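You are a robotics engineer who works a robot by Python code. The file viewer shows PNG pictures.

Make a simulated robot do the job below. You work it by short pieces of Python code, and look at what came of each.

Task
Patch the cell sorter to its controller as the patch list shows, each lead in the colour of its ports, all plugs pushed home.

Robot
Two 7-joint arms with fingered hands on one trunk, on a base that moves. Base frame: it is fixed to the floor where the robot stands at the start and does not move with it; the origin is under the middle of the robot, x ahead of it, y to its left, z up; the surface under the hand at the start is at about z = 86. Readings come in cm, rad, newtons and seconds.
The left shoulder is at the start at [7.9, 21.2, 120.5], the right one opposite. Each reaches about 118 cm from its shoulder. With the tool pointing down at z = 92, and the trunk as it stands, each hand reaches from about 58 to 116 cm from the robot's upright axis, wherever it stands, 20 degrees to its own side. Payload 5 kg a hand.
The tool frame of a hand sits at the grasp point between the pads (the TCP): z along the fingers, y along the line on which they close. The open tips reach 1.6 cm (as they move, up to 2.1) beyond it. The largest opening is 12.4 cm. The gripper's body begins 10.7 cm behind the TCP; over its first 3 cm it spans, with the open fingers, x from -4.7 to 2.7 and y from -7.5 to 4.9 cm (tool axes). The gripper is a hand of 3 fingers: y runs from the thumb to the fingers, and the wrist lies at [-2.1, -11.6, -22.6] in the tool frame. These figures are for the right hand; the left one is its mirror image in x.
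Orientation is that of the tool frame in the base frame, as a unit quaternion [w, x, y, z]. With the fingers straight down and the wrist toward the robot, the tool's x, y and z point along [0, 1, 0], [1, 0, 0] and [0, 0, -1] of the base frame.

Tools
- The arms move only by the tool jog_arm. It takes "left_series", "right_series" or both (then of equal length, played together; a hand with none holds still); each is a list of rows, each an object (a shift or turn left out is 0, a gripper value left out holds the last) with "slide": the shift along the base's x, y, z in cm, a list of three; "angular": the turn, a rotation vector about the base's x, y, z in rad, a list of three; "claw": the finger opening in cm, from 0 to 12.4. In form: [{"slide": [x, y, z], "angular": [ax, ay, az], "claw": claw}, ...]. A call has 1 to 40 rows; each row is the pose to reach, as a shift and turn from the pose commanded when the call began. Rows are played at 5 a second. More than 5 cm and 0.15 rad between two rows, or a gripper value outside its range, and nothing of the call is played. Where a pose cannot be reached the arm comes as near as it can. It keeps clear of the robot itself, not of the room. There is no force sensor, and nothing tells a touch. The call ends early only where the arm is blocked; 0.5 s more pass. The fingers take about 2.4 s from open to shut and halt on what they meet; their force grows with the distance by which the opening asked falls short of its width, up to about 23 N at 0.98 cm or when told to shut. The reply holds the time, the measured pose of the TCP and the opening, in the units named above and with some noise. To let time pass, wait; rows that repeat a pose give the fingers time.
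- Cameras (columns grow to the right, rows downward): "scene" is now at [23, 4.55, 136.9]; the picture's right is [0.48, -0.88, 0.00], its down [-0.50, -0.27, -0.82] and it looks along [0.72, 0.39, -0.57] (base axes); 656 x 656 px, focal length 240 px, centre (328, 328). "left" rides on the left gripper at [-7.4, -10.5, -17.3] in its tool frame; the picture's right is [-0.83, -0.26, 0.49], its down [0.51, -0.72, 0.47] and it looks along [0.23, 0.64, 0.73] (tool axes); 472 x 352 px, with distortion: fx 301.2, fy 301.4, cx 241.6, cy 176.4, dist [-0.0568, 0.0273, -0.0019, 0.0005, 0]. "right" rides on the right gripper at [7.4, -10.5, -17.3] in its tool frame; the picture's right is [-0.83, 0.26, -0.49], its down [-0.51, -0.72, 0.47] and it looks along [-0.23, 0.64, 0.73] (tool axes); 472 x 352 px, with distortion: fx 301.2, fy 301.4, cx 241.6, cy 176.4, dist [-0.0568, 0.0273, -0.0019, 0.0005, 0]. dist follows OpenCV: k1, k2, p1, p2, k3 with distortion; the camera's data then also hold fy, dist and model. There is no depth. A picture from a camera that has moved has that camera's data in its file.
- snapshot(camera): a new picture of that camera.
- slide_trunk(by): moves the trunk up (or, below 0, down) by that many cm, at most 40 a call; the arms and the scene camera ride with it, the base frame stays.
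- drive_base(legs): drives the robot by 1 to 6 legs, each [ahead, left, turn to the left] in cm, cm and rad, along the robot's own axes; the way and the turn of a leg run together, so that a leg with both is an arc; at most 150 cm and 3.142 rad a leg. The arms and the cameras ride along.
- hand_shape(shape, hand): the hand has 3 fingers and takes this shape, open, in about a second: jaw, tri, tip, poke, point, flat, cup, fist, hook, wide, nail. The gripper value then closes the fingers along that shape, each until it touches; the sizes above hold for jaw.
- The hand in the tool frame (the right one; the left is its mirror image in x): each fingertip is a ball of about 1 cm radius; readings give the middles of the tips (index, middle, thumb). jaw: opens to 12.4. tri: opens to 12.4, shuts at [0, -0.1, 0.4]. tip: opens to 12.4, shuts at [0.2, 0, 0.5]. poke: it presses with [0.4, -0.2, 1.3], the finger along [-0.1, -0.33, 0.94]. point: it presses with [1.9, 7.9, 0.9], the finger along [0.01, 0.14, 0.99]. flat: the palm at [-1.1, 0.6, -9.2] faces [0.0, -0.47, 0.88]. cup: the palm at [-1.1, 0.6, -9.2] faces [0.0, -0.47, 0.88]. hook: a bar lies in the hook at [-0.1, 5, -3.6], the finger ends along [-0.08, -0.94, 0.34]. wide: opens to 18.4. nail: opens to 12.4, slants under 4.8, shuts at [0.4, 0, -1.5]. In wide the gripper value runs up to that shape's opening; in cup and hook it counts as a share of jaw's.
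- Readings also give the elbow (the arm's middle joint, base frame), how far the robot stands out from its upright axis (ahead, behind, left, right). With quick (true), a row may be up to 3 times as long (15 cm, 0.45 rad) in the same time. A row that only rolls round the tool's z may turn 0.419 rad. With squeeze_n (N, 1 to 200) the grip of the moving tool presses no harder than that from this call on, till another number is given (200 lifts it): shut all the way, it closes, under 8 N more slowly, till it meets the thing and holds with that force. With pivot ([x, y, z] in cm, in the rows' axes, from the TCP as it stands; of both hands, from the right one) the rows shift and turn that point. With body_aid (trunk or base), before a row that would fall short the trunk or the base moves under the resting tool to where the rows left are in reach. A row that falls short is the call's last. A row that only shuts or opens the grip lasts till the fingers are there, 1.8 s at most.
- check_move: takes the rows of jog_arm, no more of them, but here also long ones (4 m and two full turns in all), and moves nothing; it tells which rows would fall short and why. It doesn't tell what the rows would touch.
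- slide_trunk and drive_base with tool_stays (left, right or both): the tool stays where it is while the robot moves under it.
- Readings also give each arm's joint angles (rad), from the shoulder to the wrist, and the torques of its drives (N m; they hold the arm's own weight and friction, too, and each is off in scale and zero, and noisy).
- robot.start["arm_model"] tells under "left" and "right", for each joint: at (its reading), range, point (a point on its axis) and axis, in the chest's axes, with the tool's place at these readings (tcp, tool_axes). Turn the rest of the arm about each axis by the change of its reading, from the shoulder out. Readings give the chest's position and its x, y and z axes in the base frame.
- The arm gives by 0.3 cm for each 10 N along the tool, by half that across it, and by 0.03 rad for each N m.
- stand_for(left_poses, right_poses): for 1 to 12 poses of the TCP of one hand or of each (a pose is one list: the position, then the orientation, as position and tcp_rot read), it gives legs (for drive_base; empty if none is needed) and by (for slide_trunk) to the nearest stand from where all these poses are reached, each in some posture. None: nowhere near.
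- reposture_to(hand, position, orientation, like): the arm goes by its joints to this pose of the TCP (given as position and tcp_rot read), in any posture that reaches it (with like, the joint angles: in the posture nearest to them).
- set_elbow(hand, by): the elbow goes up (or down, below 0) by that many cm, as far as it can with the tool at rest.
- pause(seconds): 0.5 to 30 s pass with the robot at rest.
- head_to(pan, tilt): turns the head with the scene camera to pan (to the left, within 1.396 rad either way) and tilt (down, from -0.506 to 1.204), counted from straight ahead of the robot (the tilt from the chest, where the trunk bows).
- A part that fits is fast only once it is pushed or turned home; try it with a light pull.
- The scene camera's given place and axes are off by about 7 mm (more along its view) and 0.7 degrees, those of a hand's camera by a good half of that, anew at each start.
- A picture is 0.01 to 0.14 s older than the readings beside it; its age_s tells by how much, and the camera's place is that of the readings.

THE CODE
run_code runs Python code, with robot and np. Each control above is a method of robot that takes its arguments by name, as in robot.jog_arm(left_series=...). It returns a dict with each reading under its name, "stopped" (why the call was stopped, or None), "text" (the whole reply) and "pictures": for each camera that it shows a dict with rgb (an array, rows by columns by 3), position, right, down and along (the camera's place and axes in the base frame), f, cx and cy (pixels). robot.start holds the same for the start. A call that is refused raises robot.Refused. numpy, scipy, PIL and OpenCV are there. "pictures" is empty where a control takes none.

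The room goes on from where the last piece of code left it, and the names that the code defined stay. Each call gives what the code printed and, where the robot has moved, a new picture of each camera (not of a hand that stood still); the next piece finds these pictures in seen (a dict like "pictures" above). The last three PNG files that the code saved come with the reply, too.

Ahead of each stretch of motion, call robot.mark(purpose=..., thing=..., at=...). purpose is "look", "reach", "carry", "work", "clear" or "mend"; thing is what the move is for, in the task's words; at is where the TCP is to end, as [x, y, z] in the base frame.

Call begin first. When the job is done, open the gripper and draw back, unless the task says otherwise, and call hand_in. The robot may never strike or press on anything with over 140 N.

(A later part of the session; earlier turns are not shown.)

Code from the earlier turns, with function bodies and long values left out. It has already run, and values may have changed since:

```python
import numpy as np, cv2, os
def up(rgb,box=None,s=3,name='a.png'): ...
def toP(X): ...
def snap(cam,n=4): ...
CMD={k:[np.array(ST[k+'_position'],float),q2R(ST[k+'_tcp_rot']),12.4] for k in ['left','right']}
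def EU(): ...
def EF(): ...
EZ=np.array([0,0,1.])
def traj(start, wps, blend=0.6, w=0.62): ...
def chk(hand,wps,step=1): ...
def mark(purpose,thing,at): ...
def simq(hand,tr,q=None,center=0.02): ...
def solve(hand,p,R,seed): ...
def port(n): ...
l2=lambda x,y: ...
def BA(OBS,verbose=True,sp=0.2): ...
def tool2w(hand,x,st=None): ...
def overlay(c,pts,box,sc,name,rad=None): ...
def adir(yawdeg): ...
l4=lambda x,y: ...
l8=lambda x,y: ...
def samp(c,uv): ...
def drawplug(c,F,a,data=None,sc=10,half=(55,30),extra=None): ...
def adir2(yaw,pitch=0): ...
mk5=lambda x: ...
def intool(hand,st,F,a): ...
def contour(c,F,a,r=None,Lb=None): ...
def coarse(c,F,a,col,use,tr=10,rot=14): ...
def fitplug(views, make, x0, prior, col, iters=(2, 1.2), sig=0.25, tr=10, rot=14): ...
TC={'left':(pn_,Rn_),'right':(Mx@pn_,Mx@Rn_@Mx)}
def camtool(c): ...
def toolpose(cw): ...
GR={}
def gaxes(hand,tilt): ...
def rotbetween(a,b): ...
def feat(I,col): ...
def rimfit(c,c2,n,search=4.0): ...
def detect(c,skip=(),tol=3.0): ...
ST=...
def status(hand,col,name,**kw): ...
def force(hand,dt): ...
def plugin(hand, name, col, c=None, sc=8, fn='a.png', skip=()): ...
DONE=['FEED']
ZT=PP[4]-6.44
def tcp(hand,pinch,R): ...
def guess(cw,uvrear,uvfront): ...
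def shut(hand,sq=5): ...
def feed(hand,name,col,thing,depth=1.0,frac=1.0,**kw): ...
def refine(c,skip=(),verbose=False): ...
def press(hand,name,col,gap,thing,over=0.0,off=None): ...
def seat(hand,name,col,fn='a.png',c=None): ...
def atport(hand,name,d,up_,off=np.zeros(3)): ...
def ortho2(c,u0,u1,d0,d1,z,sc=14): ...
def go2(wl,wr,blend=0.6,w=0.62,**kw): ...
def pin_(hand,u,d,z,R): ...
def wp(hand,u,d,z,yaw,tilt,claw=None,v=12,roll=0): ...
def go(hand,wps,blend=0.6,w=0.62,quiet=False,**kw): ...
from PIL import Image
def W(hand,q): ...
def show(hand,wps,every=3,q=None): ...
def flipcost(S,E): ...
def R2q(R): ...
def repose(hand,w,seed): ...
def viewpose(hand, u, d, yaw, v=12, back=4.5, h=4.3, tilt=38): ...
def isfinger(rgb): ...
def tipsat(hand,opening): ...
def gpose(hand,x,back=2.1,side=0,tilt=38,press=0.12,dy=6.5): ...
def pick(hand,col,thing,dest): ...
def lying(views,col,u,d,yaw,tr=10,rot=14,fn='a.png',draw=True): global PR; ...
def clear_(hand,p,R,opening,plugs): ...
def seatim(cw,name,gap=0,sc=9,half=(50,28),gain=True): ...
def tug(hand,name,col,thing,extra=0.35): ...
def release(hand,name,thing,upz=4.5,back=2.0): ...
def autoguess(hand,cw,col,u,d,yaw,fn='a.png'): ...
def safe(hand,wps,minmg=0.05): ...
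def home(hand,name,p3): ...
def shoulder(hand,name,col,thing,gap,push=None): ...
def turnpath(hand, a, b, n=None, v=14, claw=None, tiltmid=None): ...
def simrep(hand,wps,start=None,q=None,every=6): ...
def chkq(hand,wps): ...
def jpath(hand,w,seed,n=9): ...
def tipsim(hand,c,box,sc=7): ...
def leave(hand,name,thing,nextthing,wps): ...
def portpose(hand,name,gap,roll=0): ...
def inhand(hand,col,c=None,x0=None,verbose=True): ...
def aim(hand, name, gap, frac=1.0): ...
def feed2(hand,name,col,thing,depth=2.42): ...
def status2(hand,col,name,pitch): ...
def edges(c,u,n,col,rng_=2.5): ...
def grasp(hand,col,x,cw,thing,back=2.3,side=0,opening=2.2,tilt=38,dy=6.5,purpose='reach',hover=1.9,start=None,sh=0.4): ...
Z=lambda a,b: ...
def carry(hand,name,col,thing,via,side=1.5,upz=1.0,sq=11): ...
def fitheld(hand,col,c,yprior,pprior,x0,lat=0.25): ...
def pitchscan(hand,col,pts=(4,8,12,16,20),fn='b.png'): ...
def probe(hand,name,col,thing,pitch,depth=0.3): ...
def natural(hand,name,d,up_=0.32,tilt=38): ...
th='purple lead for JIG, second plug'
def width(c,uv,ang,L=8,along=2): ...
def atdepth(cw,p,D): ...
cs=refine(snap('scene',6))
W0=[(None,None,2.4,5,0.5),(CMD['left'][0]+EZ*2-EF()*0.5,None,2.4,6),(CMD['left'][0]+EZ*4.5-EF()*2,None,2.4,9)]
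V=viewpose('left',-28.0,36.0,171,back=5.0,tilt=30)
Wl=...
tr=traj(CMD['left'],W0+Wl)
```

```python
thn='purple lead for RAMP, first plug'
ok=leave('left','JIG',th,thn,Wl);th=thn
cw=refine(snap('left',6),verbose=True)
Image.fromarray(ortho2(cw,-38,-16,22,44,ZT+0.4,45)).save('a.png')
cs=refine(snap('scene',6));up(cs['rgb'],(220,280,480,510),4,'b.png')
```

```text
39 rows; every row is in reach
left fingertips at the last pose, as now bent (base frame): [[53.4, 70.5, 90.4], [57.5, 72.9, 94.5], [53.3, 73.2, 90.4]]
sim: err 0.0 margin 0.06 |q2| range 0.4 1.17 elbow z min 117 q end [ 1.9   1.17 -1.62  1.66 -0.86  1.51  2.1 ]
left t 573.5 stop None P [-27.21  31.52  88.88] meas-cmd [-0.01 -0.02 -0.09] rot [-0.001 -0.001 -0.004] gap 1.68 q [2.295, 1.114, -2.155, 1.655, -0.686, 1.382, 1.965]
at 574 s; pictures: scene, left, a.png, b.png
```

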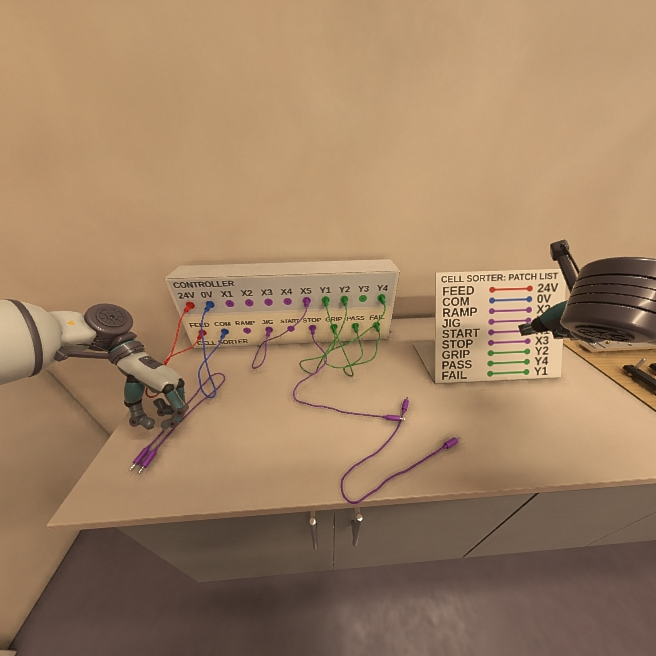

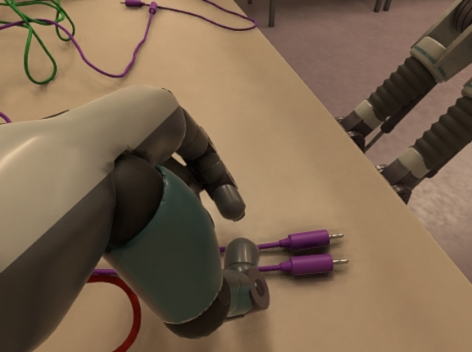

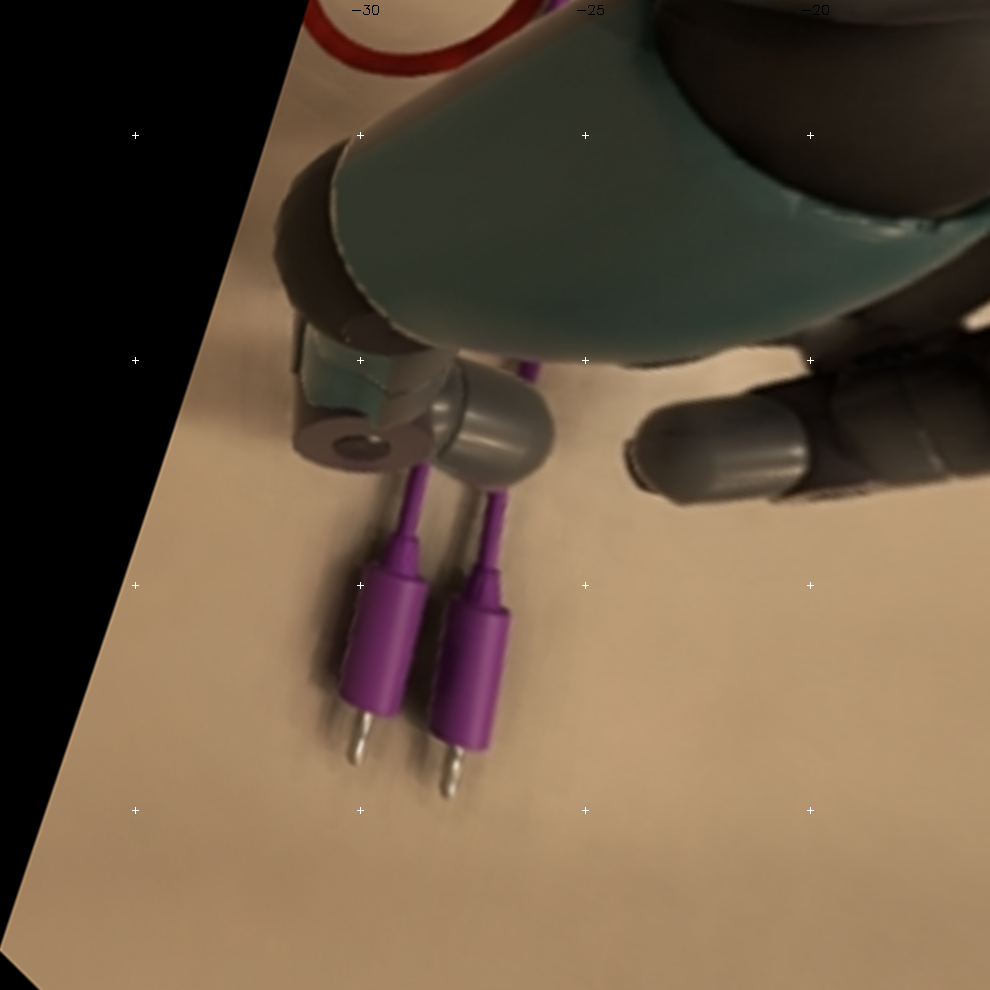

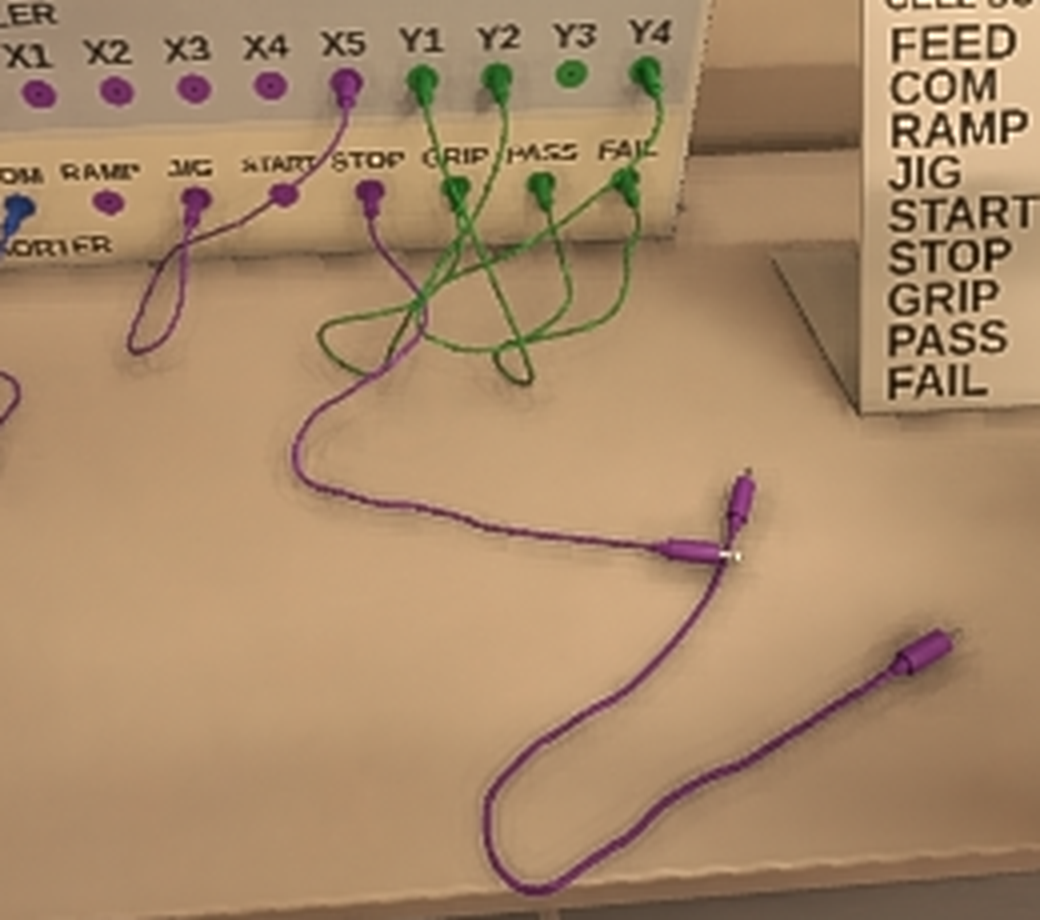

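```python
cwL=cw
print([j['range'] for j in robot.start['arm_model']['left']['joints']] if 'joints' in robot.start['arm_model']['left'] else robot.start['arm_model']['left'].keys())
sv=[x.copy() if hasattr(x,'copy') else x for x in CMD['left']]
q0=np.array([2.182,0.253,-2.009,1.976,-2.653,1.005,-0.557])
V0=viewpose('left',36.3,21.9,-90)
for y in (-100,-115,-130,-145):
    CMD['left']=[V0[0],V0[1],2.4];tr=traj(CMD['left'],[viewpose('left',32,35,y)]);o_=simq('left',tr,q0);print(y,o_[-1][0].round(2),round(max(k[1] for k in o_),2),round(min(k[2] for k in o_),2),'elbow',toP(o_[-1][3][3]).round(0))
CMD['left']=sv
V=viewpose('right',30.0,27.3,-25,h=4.6)
Wr=[wp('right',36,31,97,-25,38,2.4,16),V]
o_=show('right',Wr,3);r=chk('right',Wr)
```

```text
dict_keys(['at', 'range', 'point', 'axis', 'slides', 'tcp', 'tool_axes'])
-100 [ 1.74  0.47 -1.66  2.26 -2.77  1.2  -1.  ] 0.0 0.09 elbow [-32.  37. 106.]
-115 [ 1.66  0.52 -1.52  2.18 -2.56  0.95 -1.42] 0.0 0.17 elbow [-34.  40. 104.]
-130 [ 1.77  0.53 -1.59  2.06 -2.23  0.7  -1.78] 0.0 0.18 elbow [-34.  38. 108.]
-145 [ 1.9   0.48 -1.71  1.91 -1.7   0.53 -2.35] 0.0 0.19 elbow [-32.  36. 113.]
0 [ 56.  25. 106.] [ 2.37  1.46 -1.83  2.36 -2.41  1.73 -0.52] e 0.0 mg 0.15 elb [ 76.  71. 123.] wr [ 44.  41. 123.]
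3 [ 50.  27. 103.] [ 2.16  1.29 -1.71  2.41 -2.39  1.96 -0.23] e 0.0 mg 0.05 elb [ 74.  64. 122.] wr [ 36.  41. 119.]
6 [42. 29. 99.] [ 2.41  0.97 -2.11  2.4  -2.11  2.01  0.33] e 0.66 mg 0.0 elb [ 67.  51. 129.] wr [ 26.  40. 115.]
9 [35. 30. 94.] [ 2.43  0.66 -2.23  2.33 -1.84  1.94  0.72] e 0.0 mg 0.07 elb [ 56.  42. 133.] wr [ 18.  39. 111.]
12 [30. 31. 90.] [ 2.39  0.46 -2.27  2.23 -1.71  1.85  0.89] e 0.0 mg 0.16 elb [ 48.  37. 132.] wr [ 12.  38. 107.]
14 [28. 31. 89.] [ 2.38  0.42 -2.28  2.21 -1.68  1.83  0.92] e 0.0 mg 0.18 elb [ 46.  36. 132.] wr [ 10.  38. 106.]
15 rows; every row is in reach
right fingertips at the last pose, as now bent (base frame): [[69.2, 16.5, 90.7], [65.9, 20.0, 93.0], [70.0, 20.9, 90.8]]
at 574 s; pictures: scene
```

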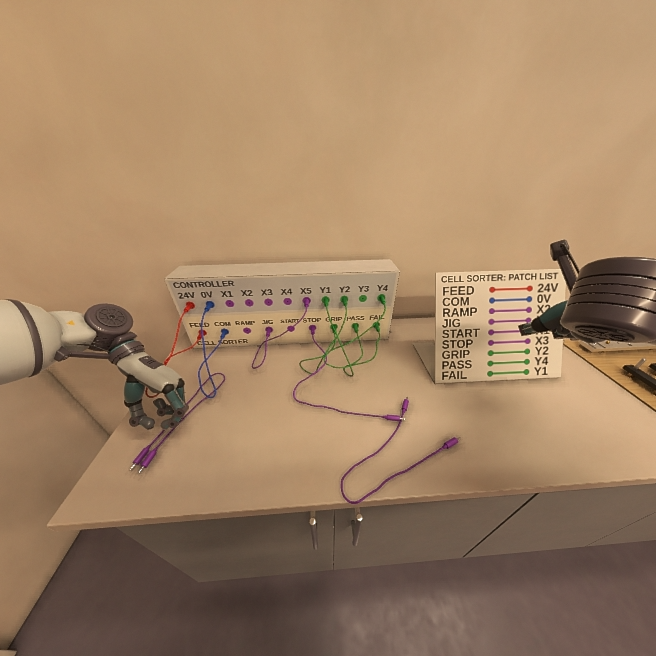

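```python
thL=th;th='purple lead for START, first plug'
Wr=[wp('right',42,28,97,-4,36,2.4,16),wp('right',33,30,93,-22,38,2.4,14),V]
mark('reach',th,V[0])
if safe('right',Wr):
    go('right',Wr)
    cw=refine(snap('right',6),verbose=True);x=autoguess('right',cw,'p',30.0,27.3,-25,fn='b.png')
    Image.fromarray(ortho2(cw,18,40,18,40,ZT+0.5,40)).save('a.png')
    c=snap('left',8);up(c['rgb'],(105,0,195,50),12,'c.png')
```

```text
15 rows; every row is in reach
right fingertips at the last pose, as now bent (base frame): [[69.2, 16.5, 90.7], [65.9, 20.0, 93.0], [70.0, 20.9, 90.8]]
sim: err 0.27 margin 0.0 |q2| range 0.42 1.46 elbow z min 121 q end [ 2.38  0.42 -2.28  2.21 -1.69  1.84  0.92]
right t 577.0 stop None P [28.62 30.86 89.31] meas-cmd [ 0.13  0.04 -0.04] rot [-0.    -0.006 -0.003] gap 2.39 q [2.386, 0.417, -2.279, 2.206, -1.682, 1.834, 0.927]
front face u,d,yaw [ 30.44  26.02 -28.72] sd [0.01 0.01 0.28] rms 0.25 n [44] edge excess px [0.41 0.06]
at 577 s; pictures: scene, right, b.png, a.png, c.png
```

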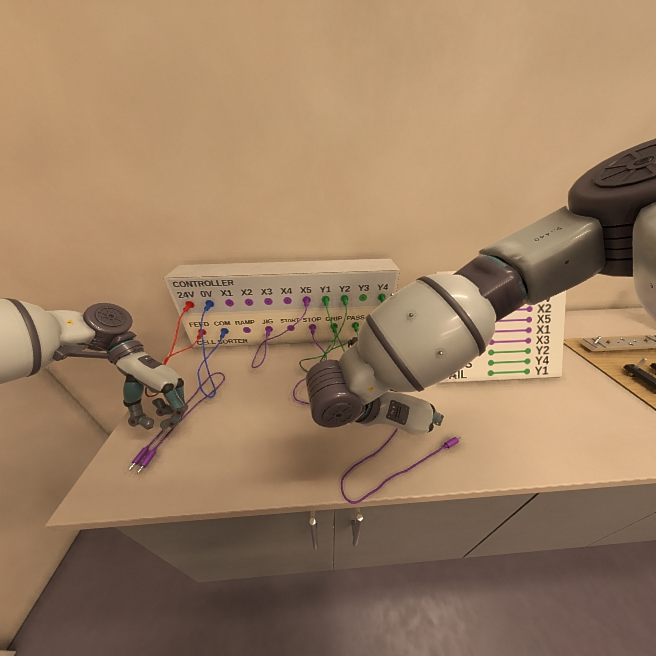

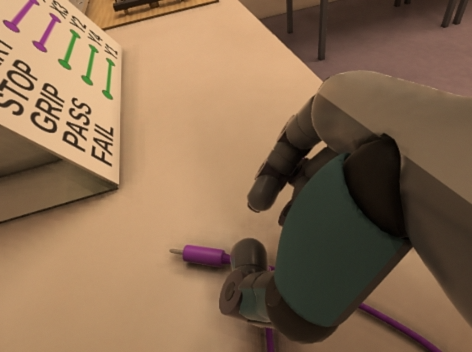

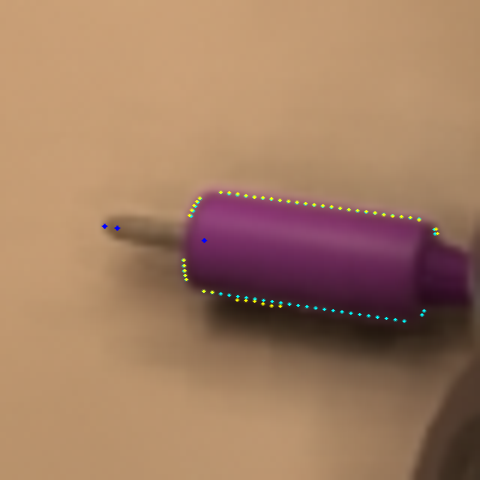

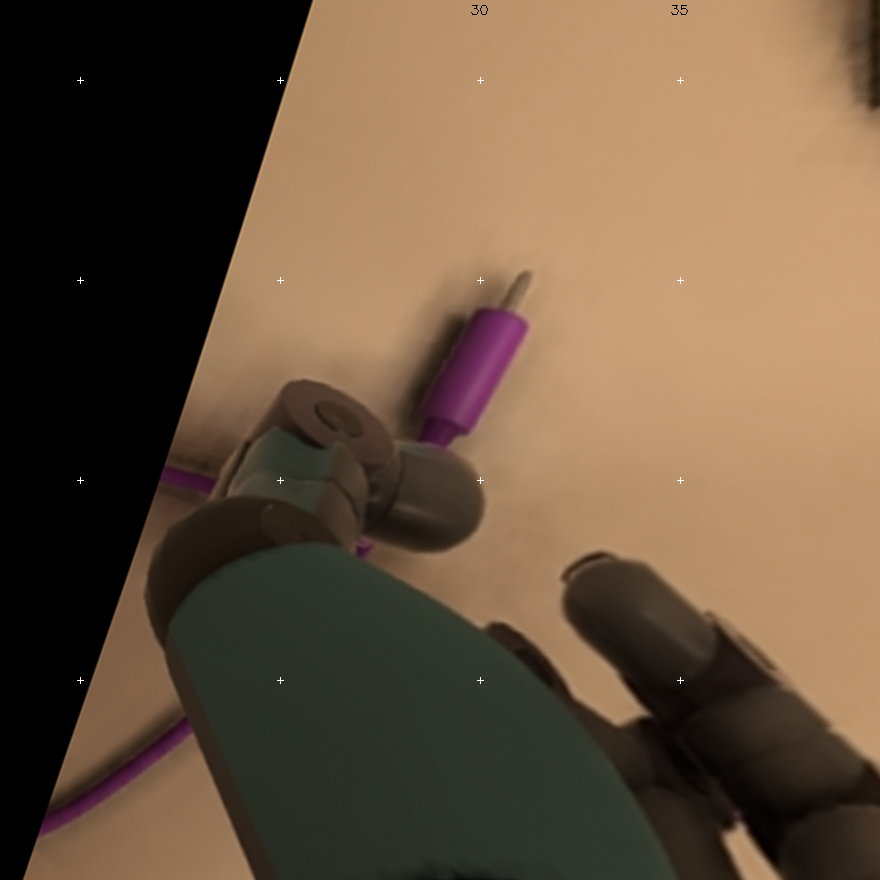

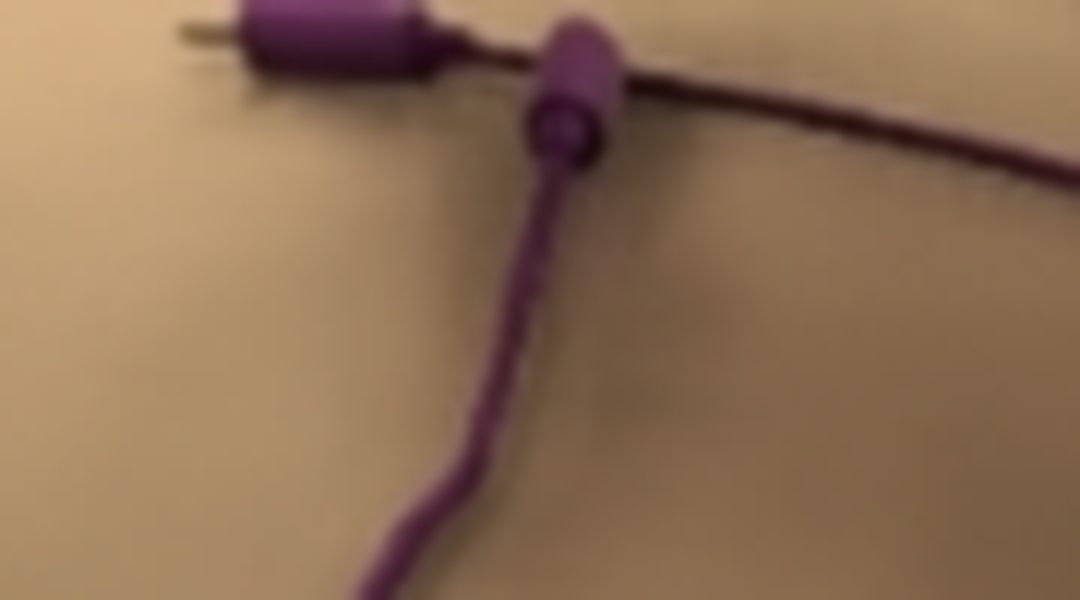

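```python
ok=grasp('right','p',x,cw,th,back=2.3,opening=2.2)
if ok:
    shut('right');p=CMD['right'][0].copy();pe=p+EZ*2.6+EU()*2.2
    mark('carry',th+' to START',pe)
    go('right',[(p+EZ*0.8+EU()*0.3,None,0,4),(pe,None,0,5)],blend=0.2)
    g=inhand('right','p');Image.fromarray(drawplug(g['ct'],g['F'],g['a'],g['data'][0][2],sc=8,half=(60,40))).save('a.png')
    c=snap('left',8);up(c['rgb'],(105,0,195,50),8,'c.png')
```

```text
right t 578.9 stop None P [29.69 27.56 85.66] meas-cmd [-0.08  0.03  0.11] rot [-0.001 -0.003  0.001] gap 2.32 q [2.325, 0.417, -2.302, 2.079, -1.716, 1.806, 0.885]
off [-0.04 -0.01  0.07] dz 0.11 [[0.51, 2.11, -1.32], [-1.23, -0.4, -5.72], [0.34, -2.18, -1.76]]
shut: t 580.3 gap 0.7 [[0.61, 1.11, -1.45], [-1.1, -0.53, -5.94], [0.39, -1.71, -1.71]]
right t 581.9 stop None P [31.94 27.5  87.98] meas-cmd [-0.02 -0.02 -0.17] rot [-0.001 -0.003  0.001] gap 0.49 q [2.388, 0.468, -2.316, 2.122, -1.712, 1.808, 0.852]
in hand: ahead,y,up,yaw,pitch [ 2.09  0.1  -0.31 -6.96 -0.79] sd [0.01 0.03 0.03 0.41 1.12] rms 0.45 n 27 tips [[0.61, 1.11, -1.45], [0.37, -1.77, -1.63]]
at 582 s; pictures: scene, right, a.png, c.png
```

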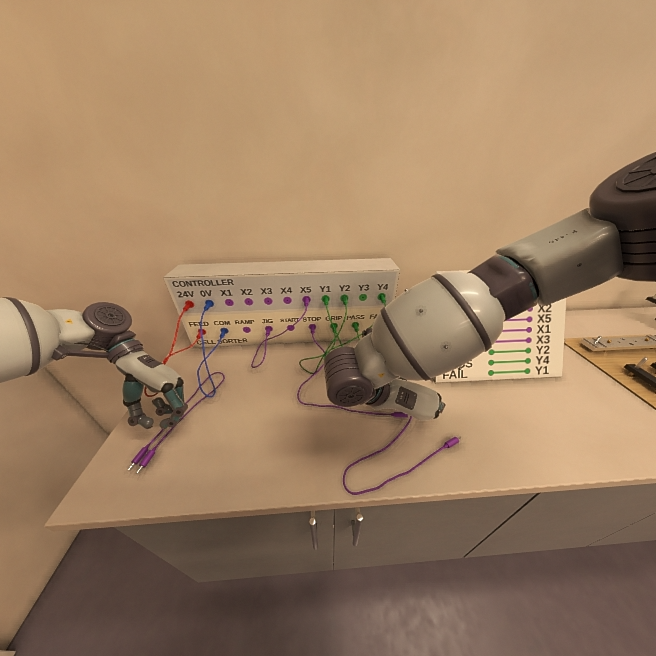

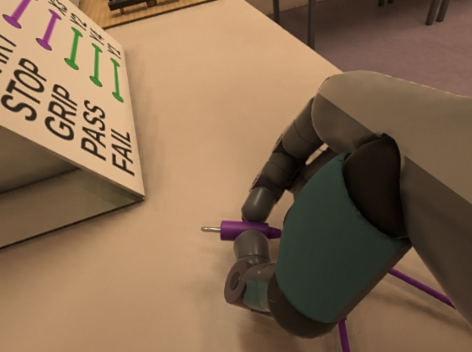

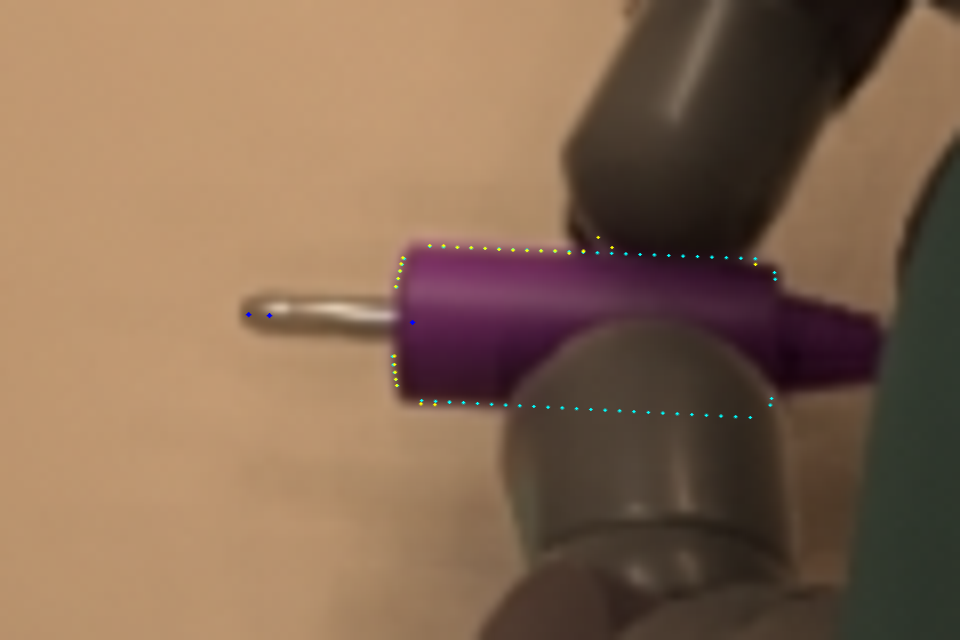

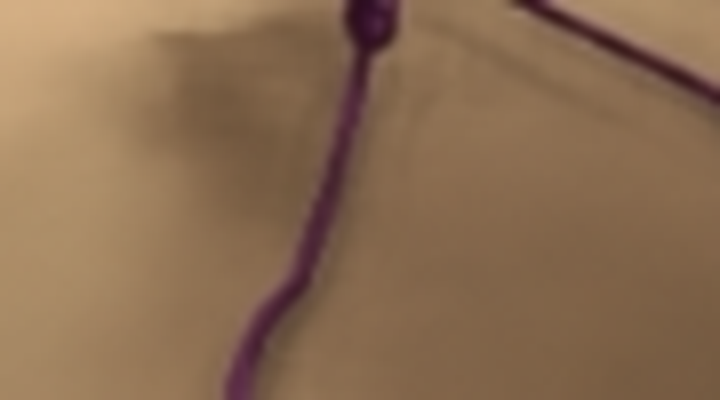

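```python
cs=refine(snap('scene',10));im=np.clip((cs['rgb']/200.)**0.7*245,0,255).astype(np.uint8);up(im,(360,390,450,450),12,'a.png')
cl=refine(snap('left',8));up(cl['rgb'],(60,0,270,90),5,'b.png')
```

```text
at 582 s; pictures: a.png, b.png
```

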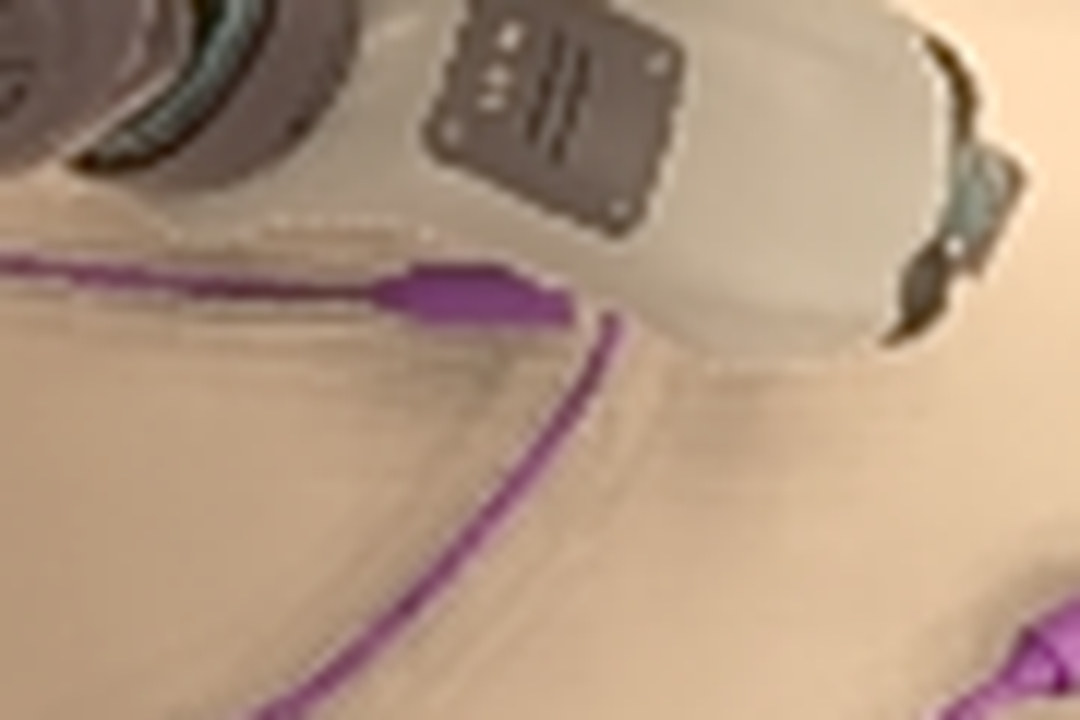

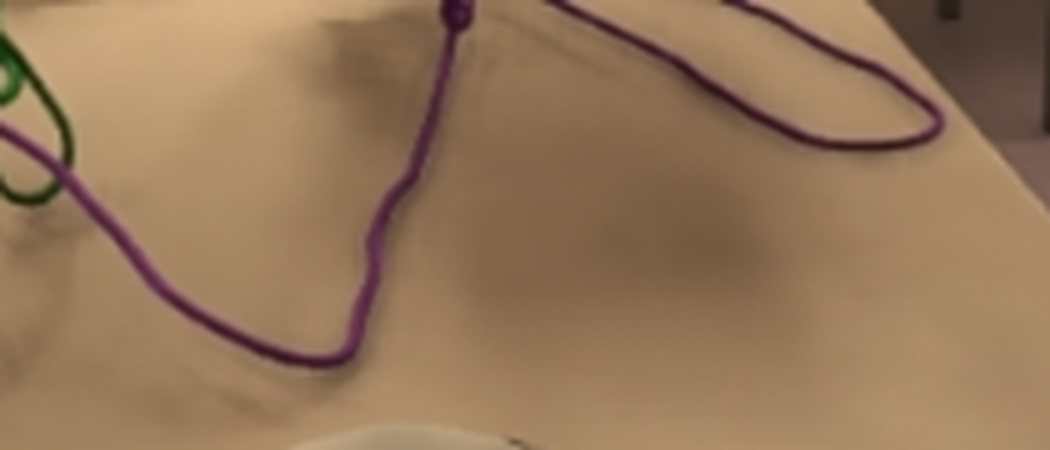

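```python
p=CMD['right'][0].copy();pe=p+EU()*3.6-EF()*1.2+EZ*0.6
mark('carry',th+' to START',pe)
go('right',[(pe,None,0,7)],blend=0.2,squeeze_n=11)
cs=refine(snap('scene',10));im=np.clip((cs['rgb']/200.)**0.7*245,0,255).astype(np.uint8);up(im,(360,390,460,450),11,'a.png')
cl=refine(snap('left',8));up(cl['rgb'],(60,0,270,90),5,'b.png')
```

```text
right t 583.2 stop None P [35.47 28.75 88.65] meas-cmd [-0.09  0.02 -0.1 ] rot [-0.002 -0.002  0.006] gap 0.54 q [2.419, 0.546, -2.353, 2.18, -1.758, 1.806, 0.831]
at 583 s; pictures: scene, right, a.png, b.png
```

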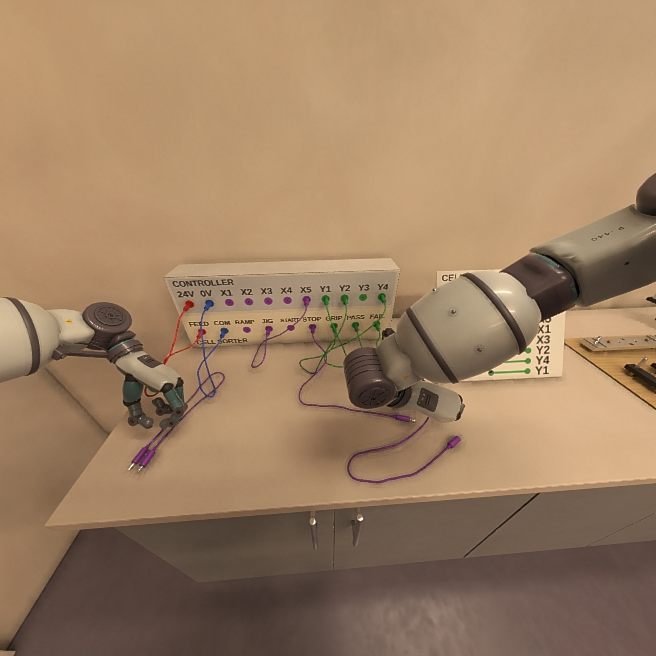

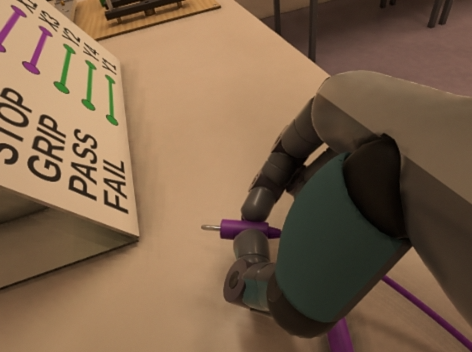

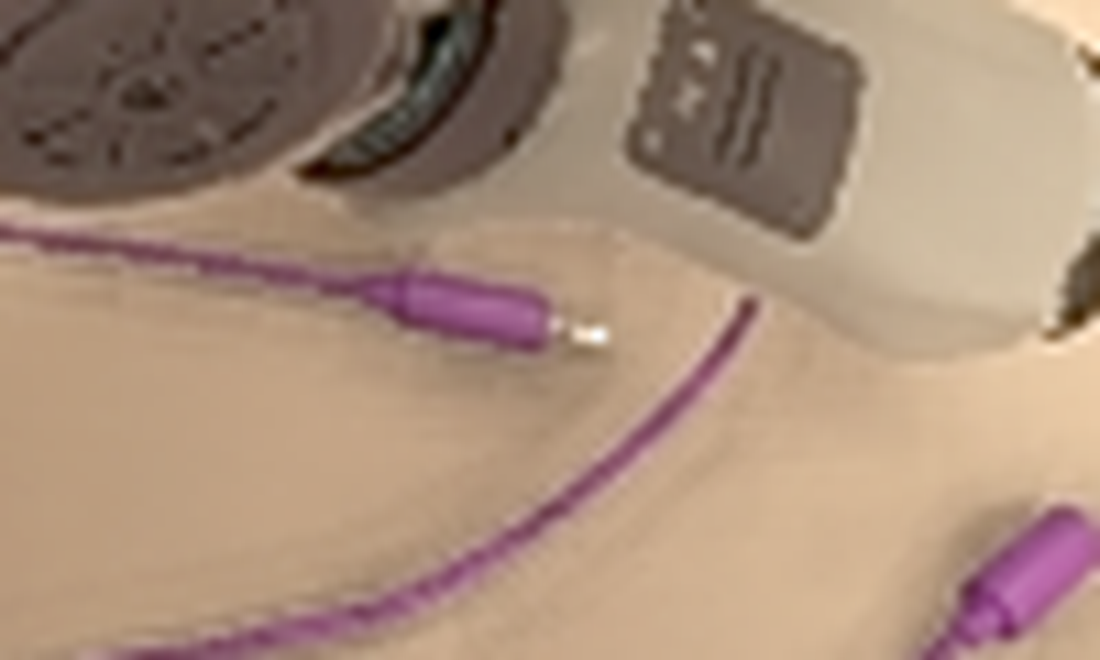

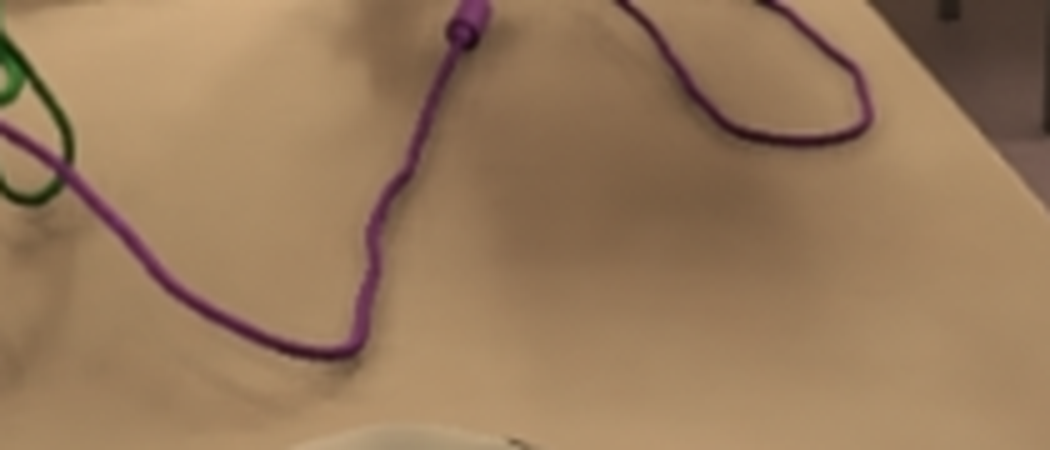

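```python
def carry2(hand,name,col,thing,via,h=7.0,back=1.5,side=0.0,sq=11):
    pI,RI=portpose(hand,name,1.2)
    Wc=list(via)+[(pI+EZ*h-EF()*back+EU()*side,RI,0,11),(pI+EZ*h*0.45+EU()*side*0.3,RI,0,7),(pI,RI,0,5)]
    if not safe(hand,Wc): return None
    mark('carry',thing+' to '+name,pI)
    if not go(hand,Wc,squeeze_n=sq,blend=0.5): return None
    return status(hand,col,name)
via=[wp('right',32,27,96,-16,38,0,11),wp('right',14,21,103,-2,38,0,14),wp('right',1,14,102,4,38,0,13)]
g=carry2('right','START','p',th,via,h=7.5,back=1.5,side=-1.0)
cs=refine(snap('scene',6));up(cs['rgb'],(220,280,480,510),4,'b.png')
```

```text
30 rows; every row is in reach
right fingertips at the last pose, as now bent (base frame): [[87.2, 52.1, 92.9], [82.2, 52.8, 96.0], [86.3, 54.7, 92.9]]
sim: err 0.0 margin 0.14 |q2| range 0.01 0.6 elbow z min 127 q end [ 2.26 -0.04 -2.09  1.38 -1.9   1.75  0.17]
right t 589.5 stop None P [ 0.37  4.31 91.49] meas-cmd [0.07 0.15 0.04] rot [ 0.002 -0.004  0.002] gap 0.3 q [2.232, -0.03, -2.066, 1.381, -1.937, 1.766, 0.169]
in hand: ahead,y,up,yaw,pitch [ 2.15  0.03 -0.32 -6.78  9.7 ] sd [0.01 0.02 0.03 0.39 0.95] rms 0.27 n 24 tips [[0.61, 0.94, -1.28], [0.27, -1.55, -1.58]]
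['X3', 'X4', 'START'] [ 0.052 -0.041 -0.042 -0.001  0.001  0.   ] 0.0755208768492821
tip-port u,d,z [-0.08  1.16  0.47] axis yaw,pitch [-0.2  9.8] tool(cam)-cmd [-0.06 -0.   -0.  ]
at 590 s; pictures: scene, right, a.png, b.png
```

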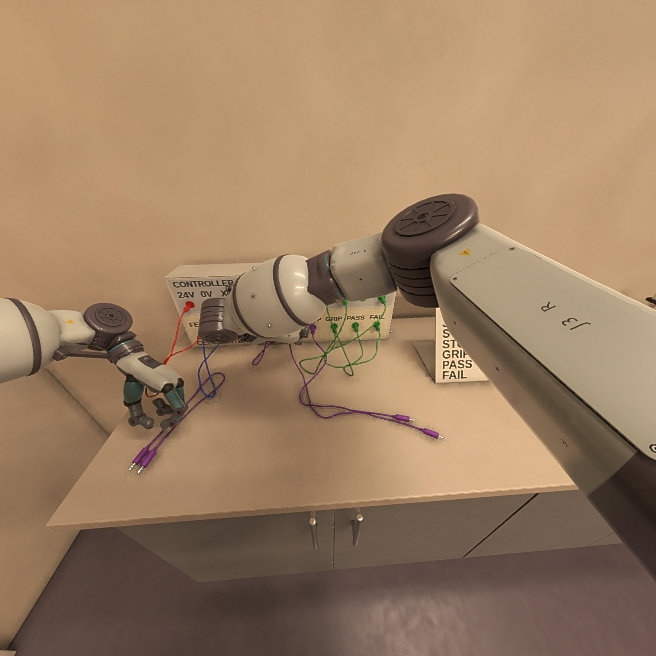

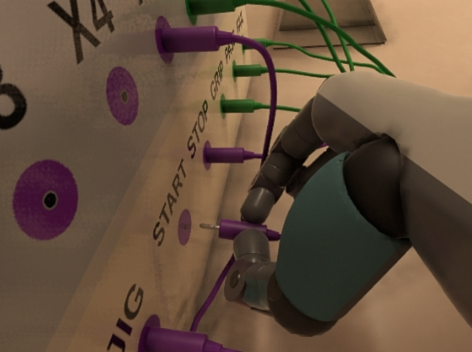

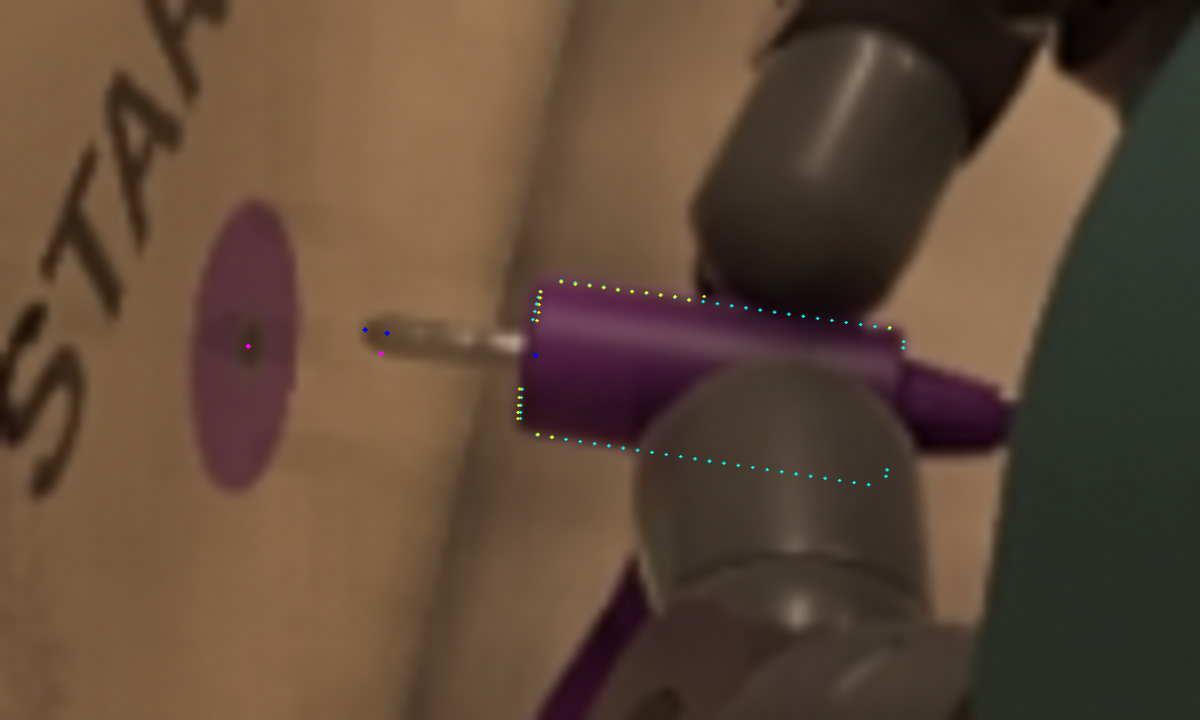

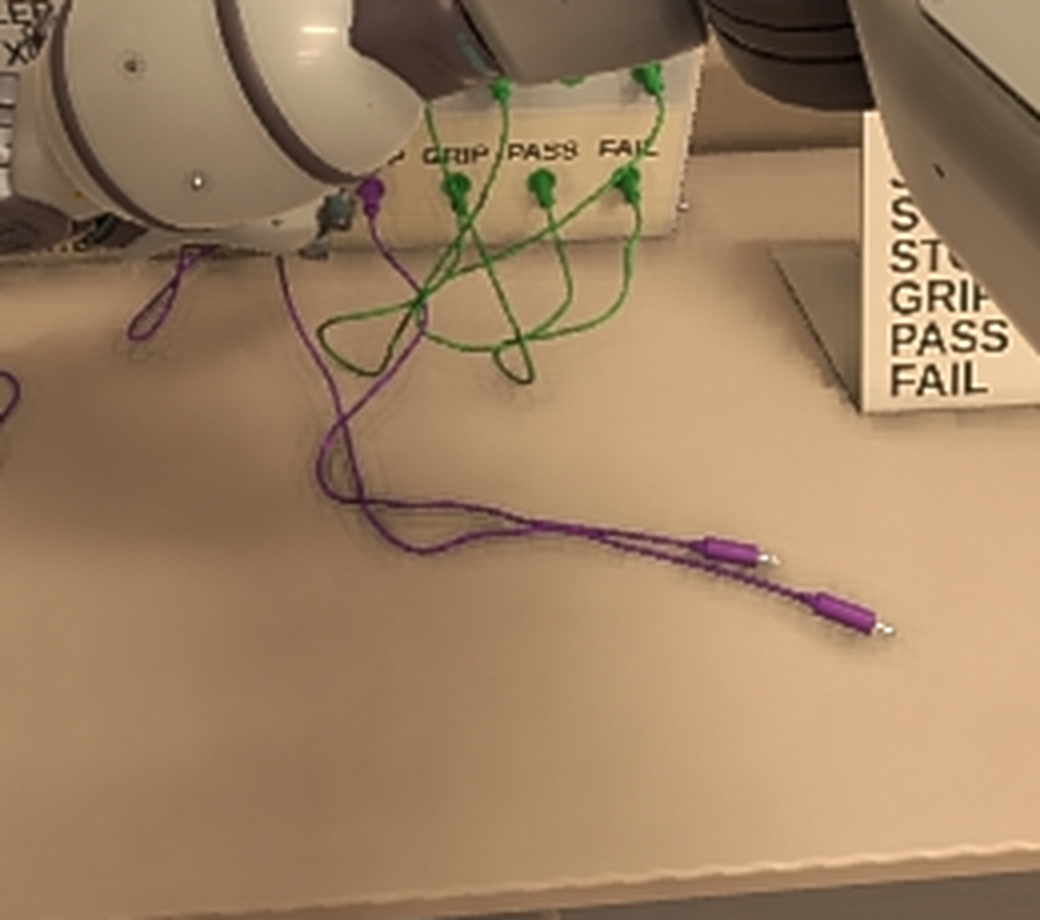

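```python
pitchscan('right','p',pts=(4,6,8,10,12))
```

```text
[ 2.13  0.03 -0.32 -3.24  4.  ] 0.278 22 tip in zoom [ 82. 331.]
[ 2.13  0.03 -0.32 -4.33  6.  ] 0.255 23 tip in zoom [ 75. 330.]
[ 2.14  0.03 -0.32 -5.55  8.  ] 0.247 22 tip in zoom [ 67. 328.]
[ 2.15  0.02 -0.32 -6.71 10.  ] 0.234 23 tip in zoom [ 60. 327.]
[ 2.16  0.02 -0.32 -7.96 12.  ] 0.282 25 tip in zoom [ 53. 325.]
at 590 s; pictures: b.png
```

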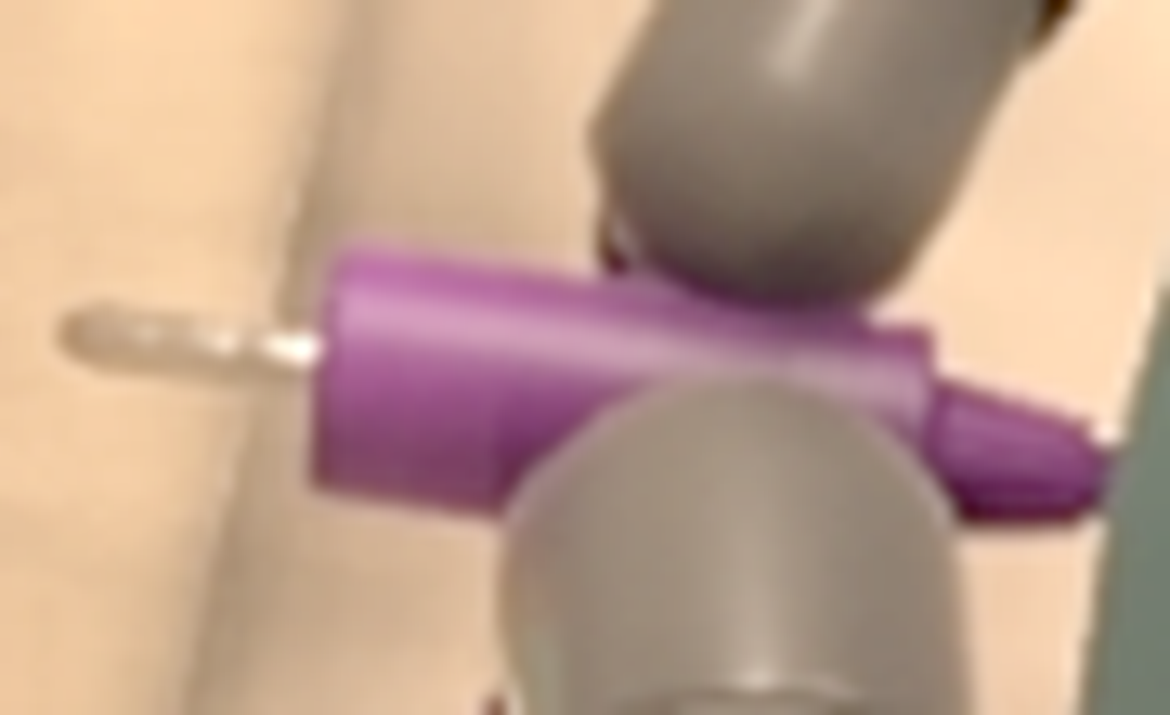

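```python
g=probe('right','START','p',th,9.5,depth=0.45)
print('cam',toP(g['cw']['position']).round(1))
```

```text
['X3', 'X4', 'START'] [ 0.053 -0.041 -0.041 -0.001  0.001  0.   ] 0.08075952354025162
[ 2.14  0.03 -0.32 -6.42  9.5 ] rms 0.24 tip-port [-0.07  1.16  0.46] axis yaw,pitch [-0.5  9.6]
right t 591.4 stop None P [ 0.35  2.72 91.35] meas-cmd [-0.04  0.02  0.06] rot [ 0.001 -0.002  0.   ] gap 0.3 q [2.201, -0.03, -2.023, 1.292, -1.916, 1.77, 0.026]
force [ 1.  -0.1 -0. ]
['X3', 'X4'] [-0.098 -0.089 -0.035 -0.    -0.     0.   ] 0.05397931651000931
[ 1.98  0.1  -0.32 -5.05  9.5 ] rms 0.31 tip-port [ 0.03 -0.23 -0.02] axis yaw,pitch [-1.4  3.9]
cam [-10.3   4.4 109. ]
at 591 s; pictures: scene, right, a.png
```

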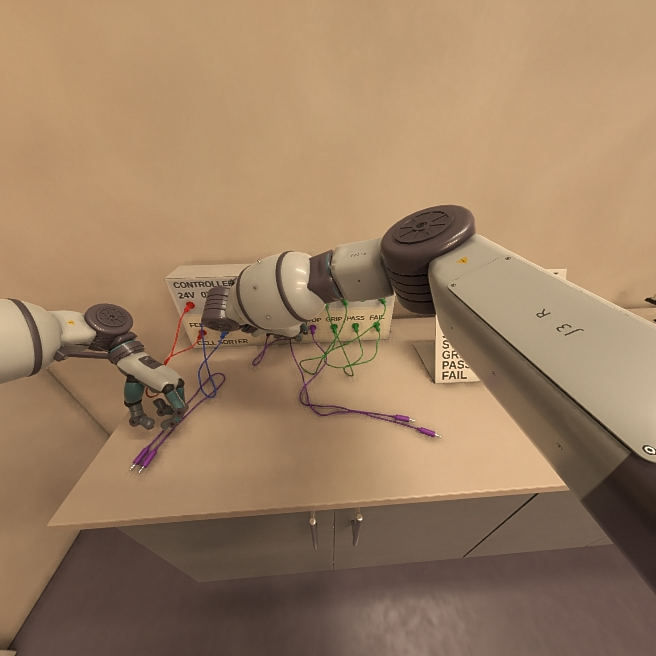

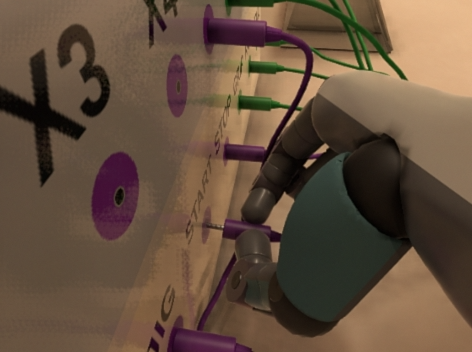

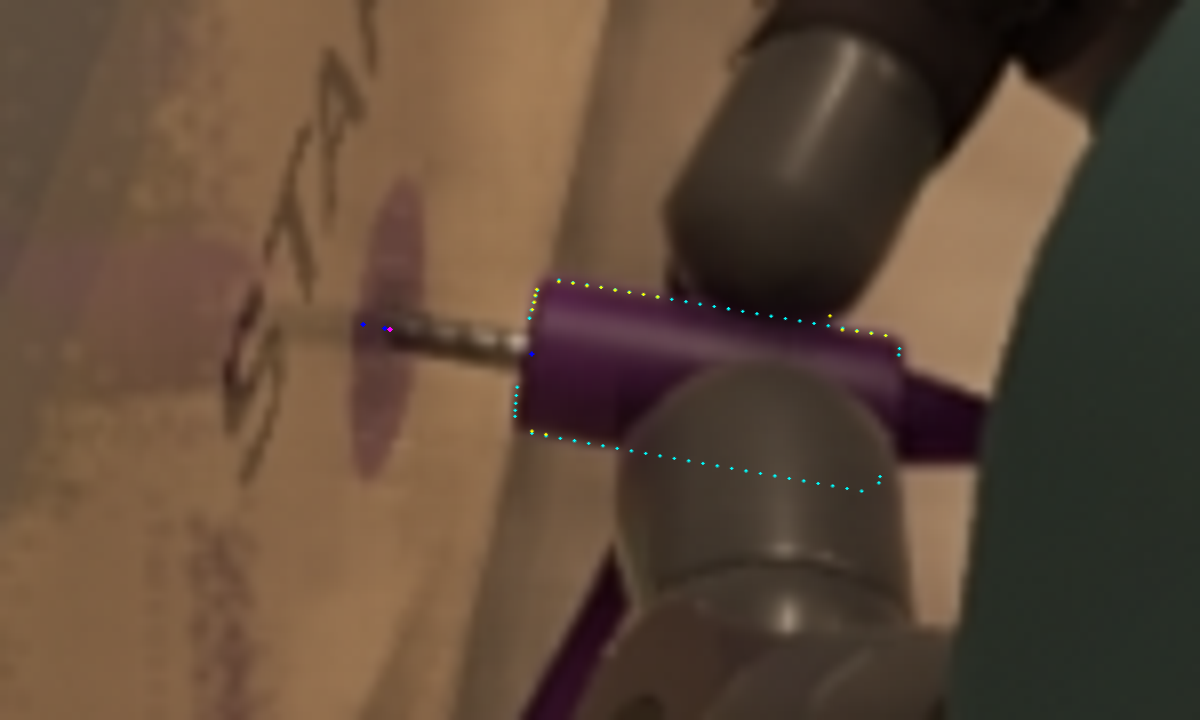

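```python
pl=GR['right']['plan']
mark('work',th+', push the plug home in START',pl[2])
go('right',[(pl[1],None,0,1.5),(pl[2],None,0,1.7)],blend=0.2,squeeze_n=200)
print('force',force('right',np.array(ST['right_joint torques'])-GR['right']['tq']),ST['right_fingertips'])
cw=refine(snap('right',4),skip=('START',),verbose=True);Image.fromarray(seatim(cw,'START')).save('a.png');print('cam',toP(cw['position']).round(1))
```

```text
right t 593.4 stop None P [ 0.15  1.41 91.73] meas-cmd [-0.24  0.68  0.19] rot [0.002 0.    0.003] gap 0.15 q [2.159, -0.026, -1.967, 1.237, -1.981, 1.794, -0.03]
force [ 0.5 11.1 -0.4] [[0.61, 0.94, -1.28], [-1.22, -0.23, -7.07], [-0.01, -1.49, -1.68]]
['X3', 'X4'] [-0.007  0.123 -0.01  -0.     0.     0.   ] 0.05416493829886804
cam [-10.4   3.  109.3]
at 593 s; pictures: scene, right, a.png
```

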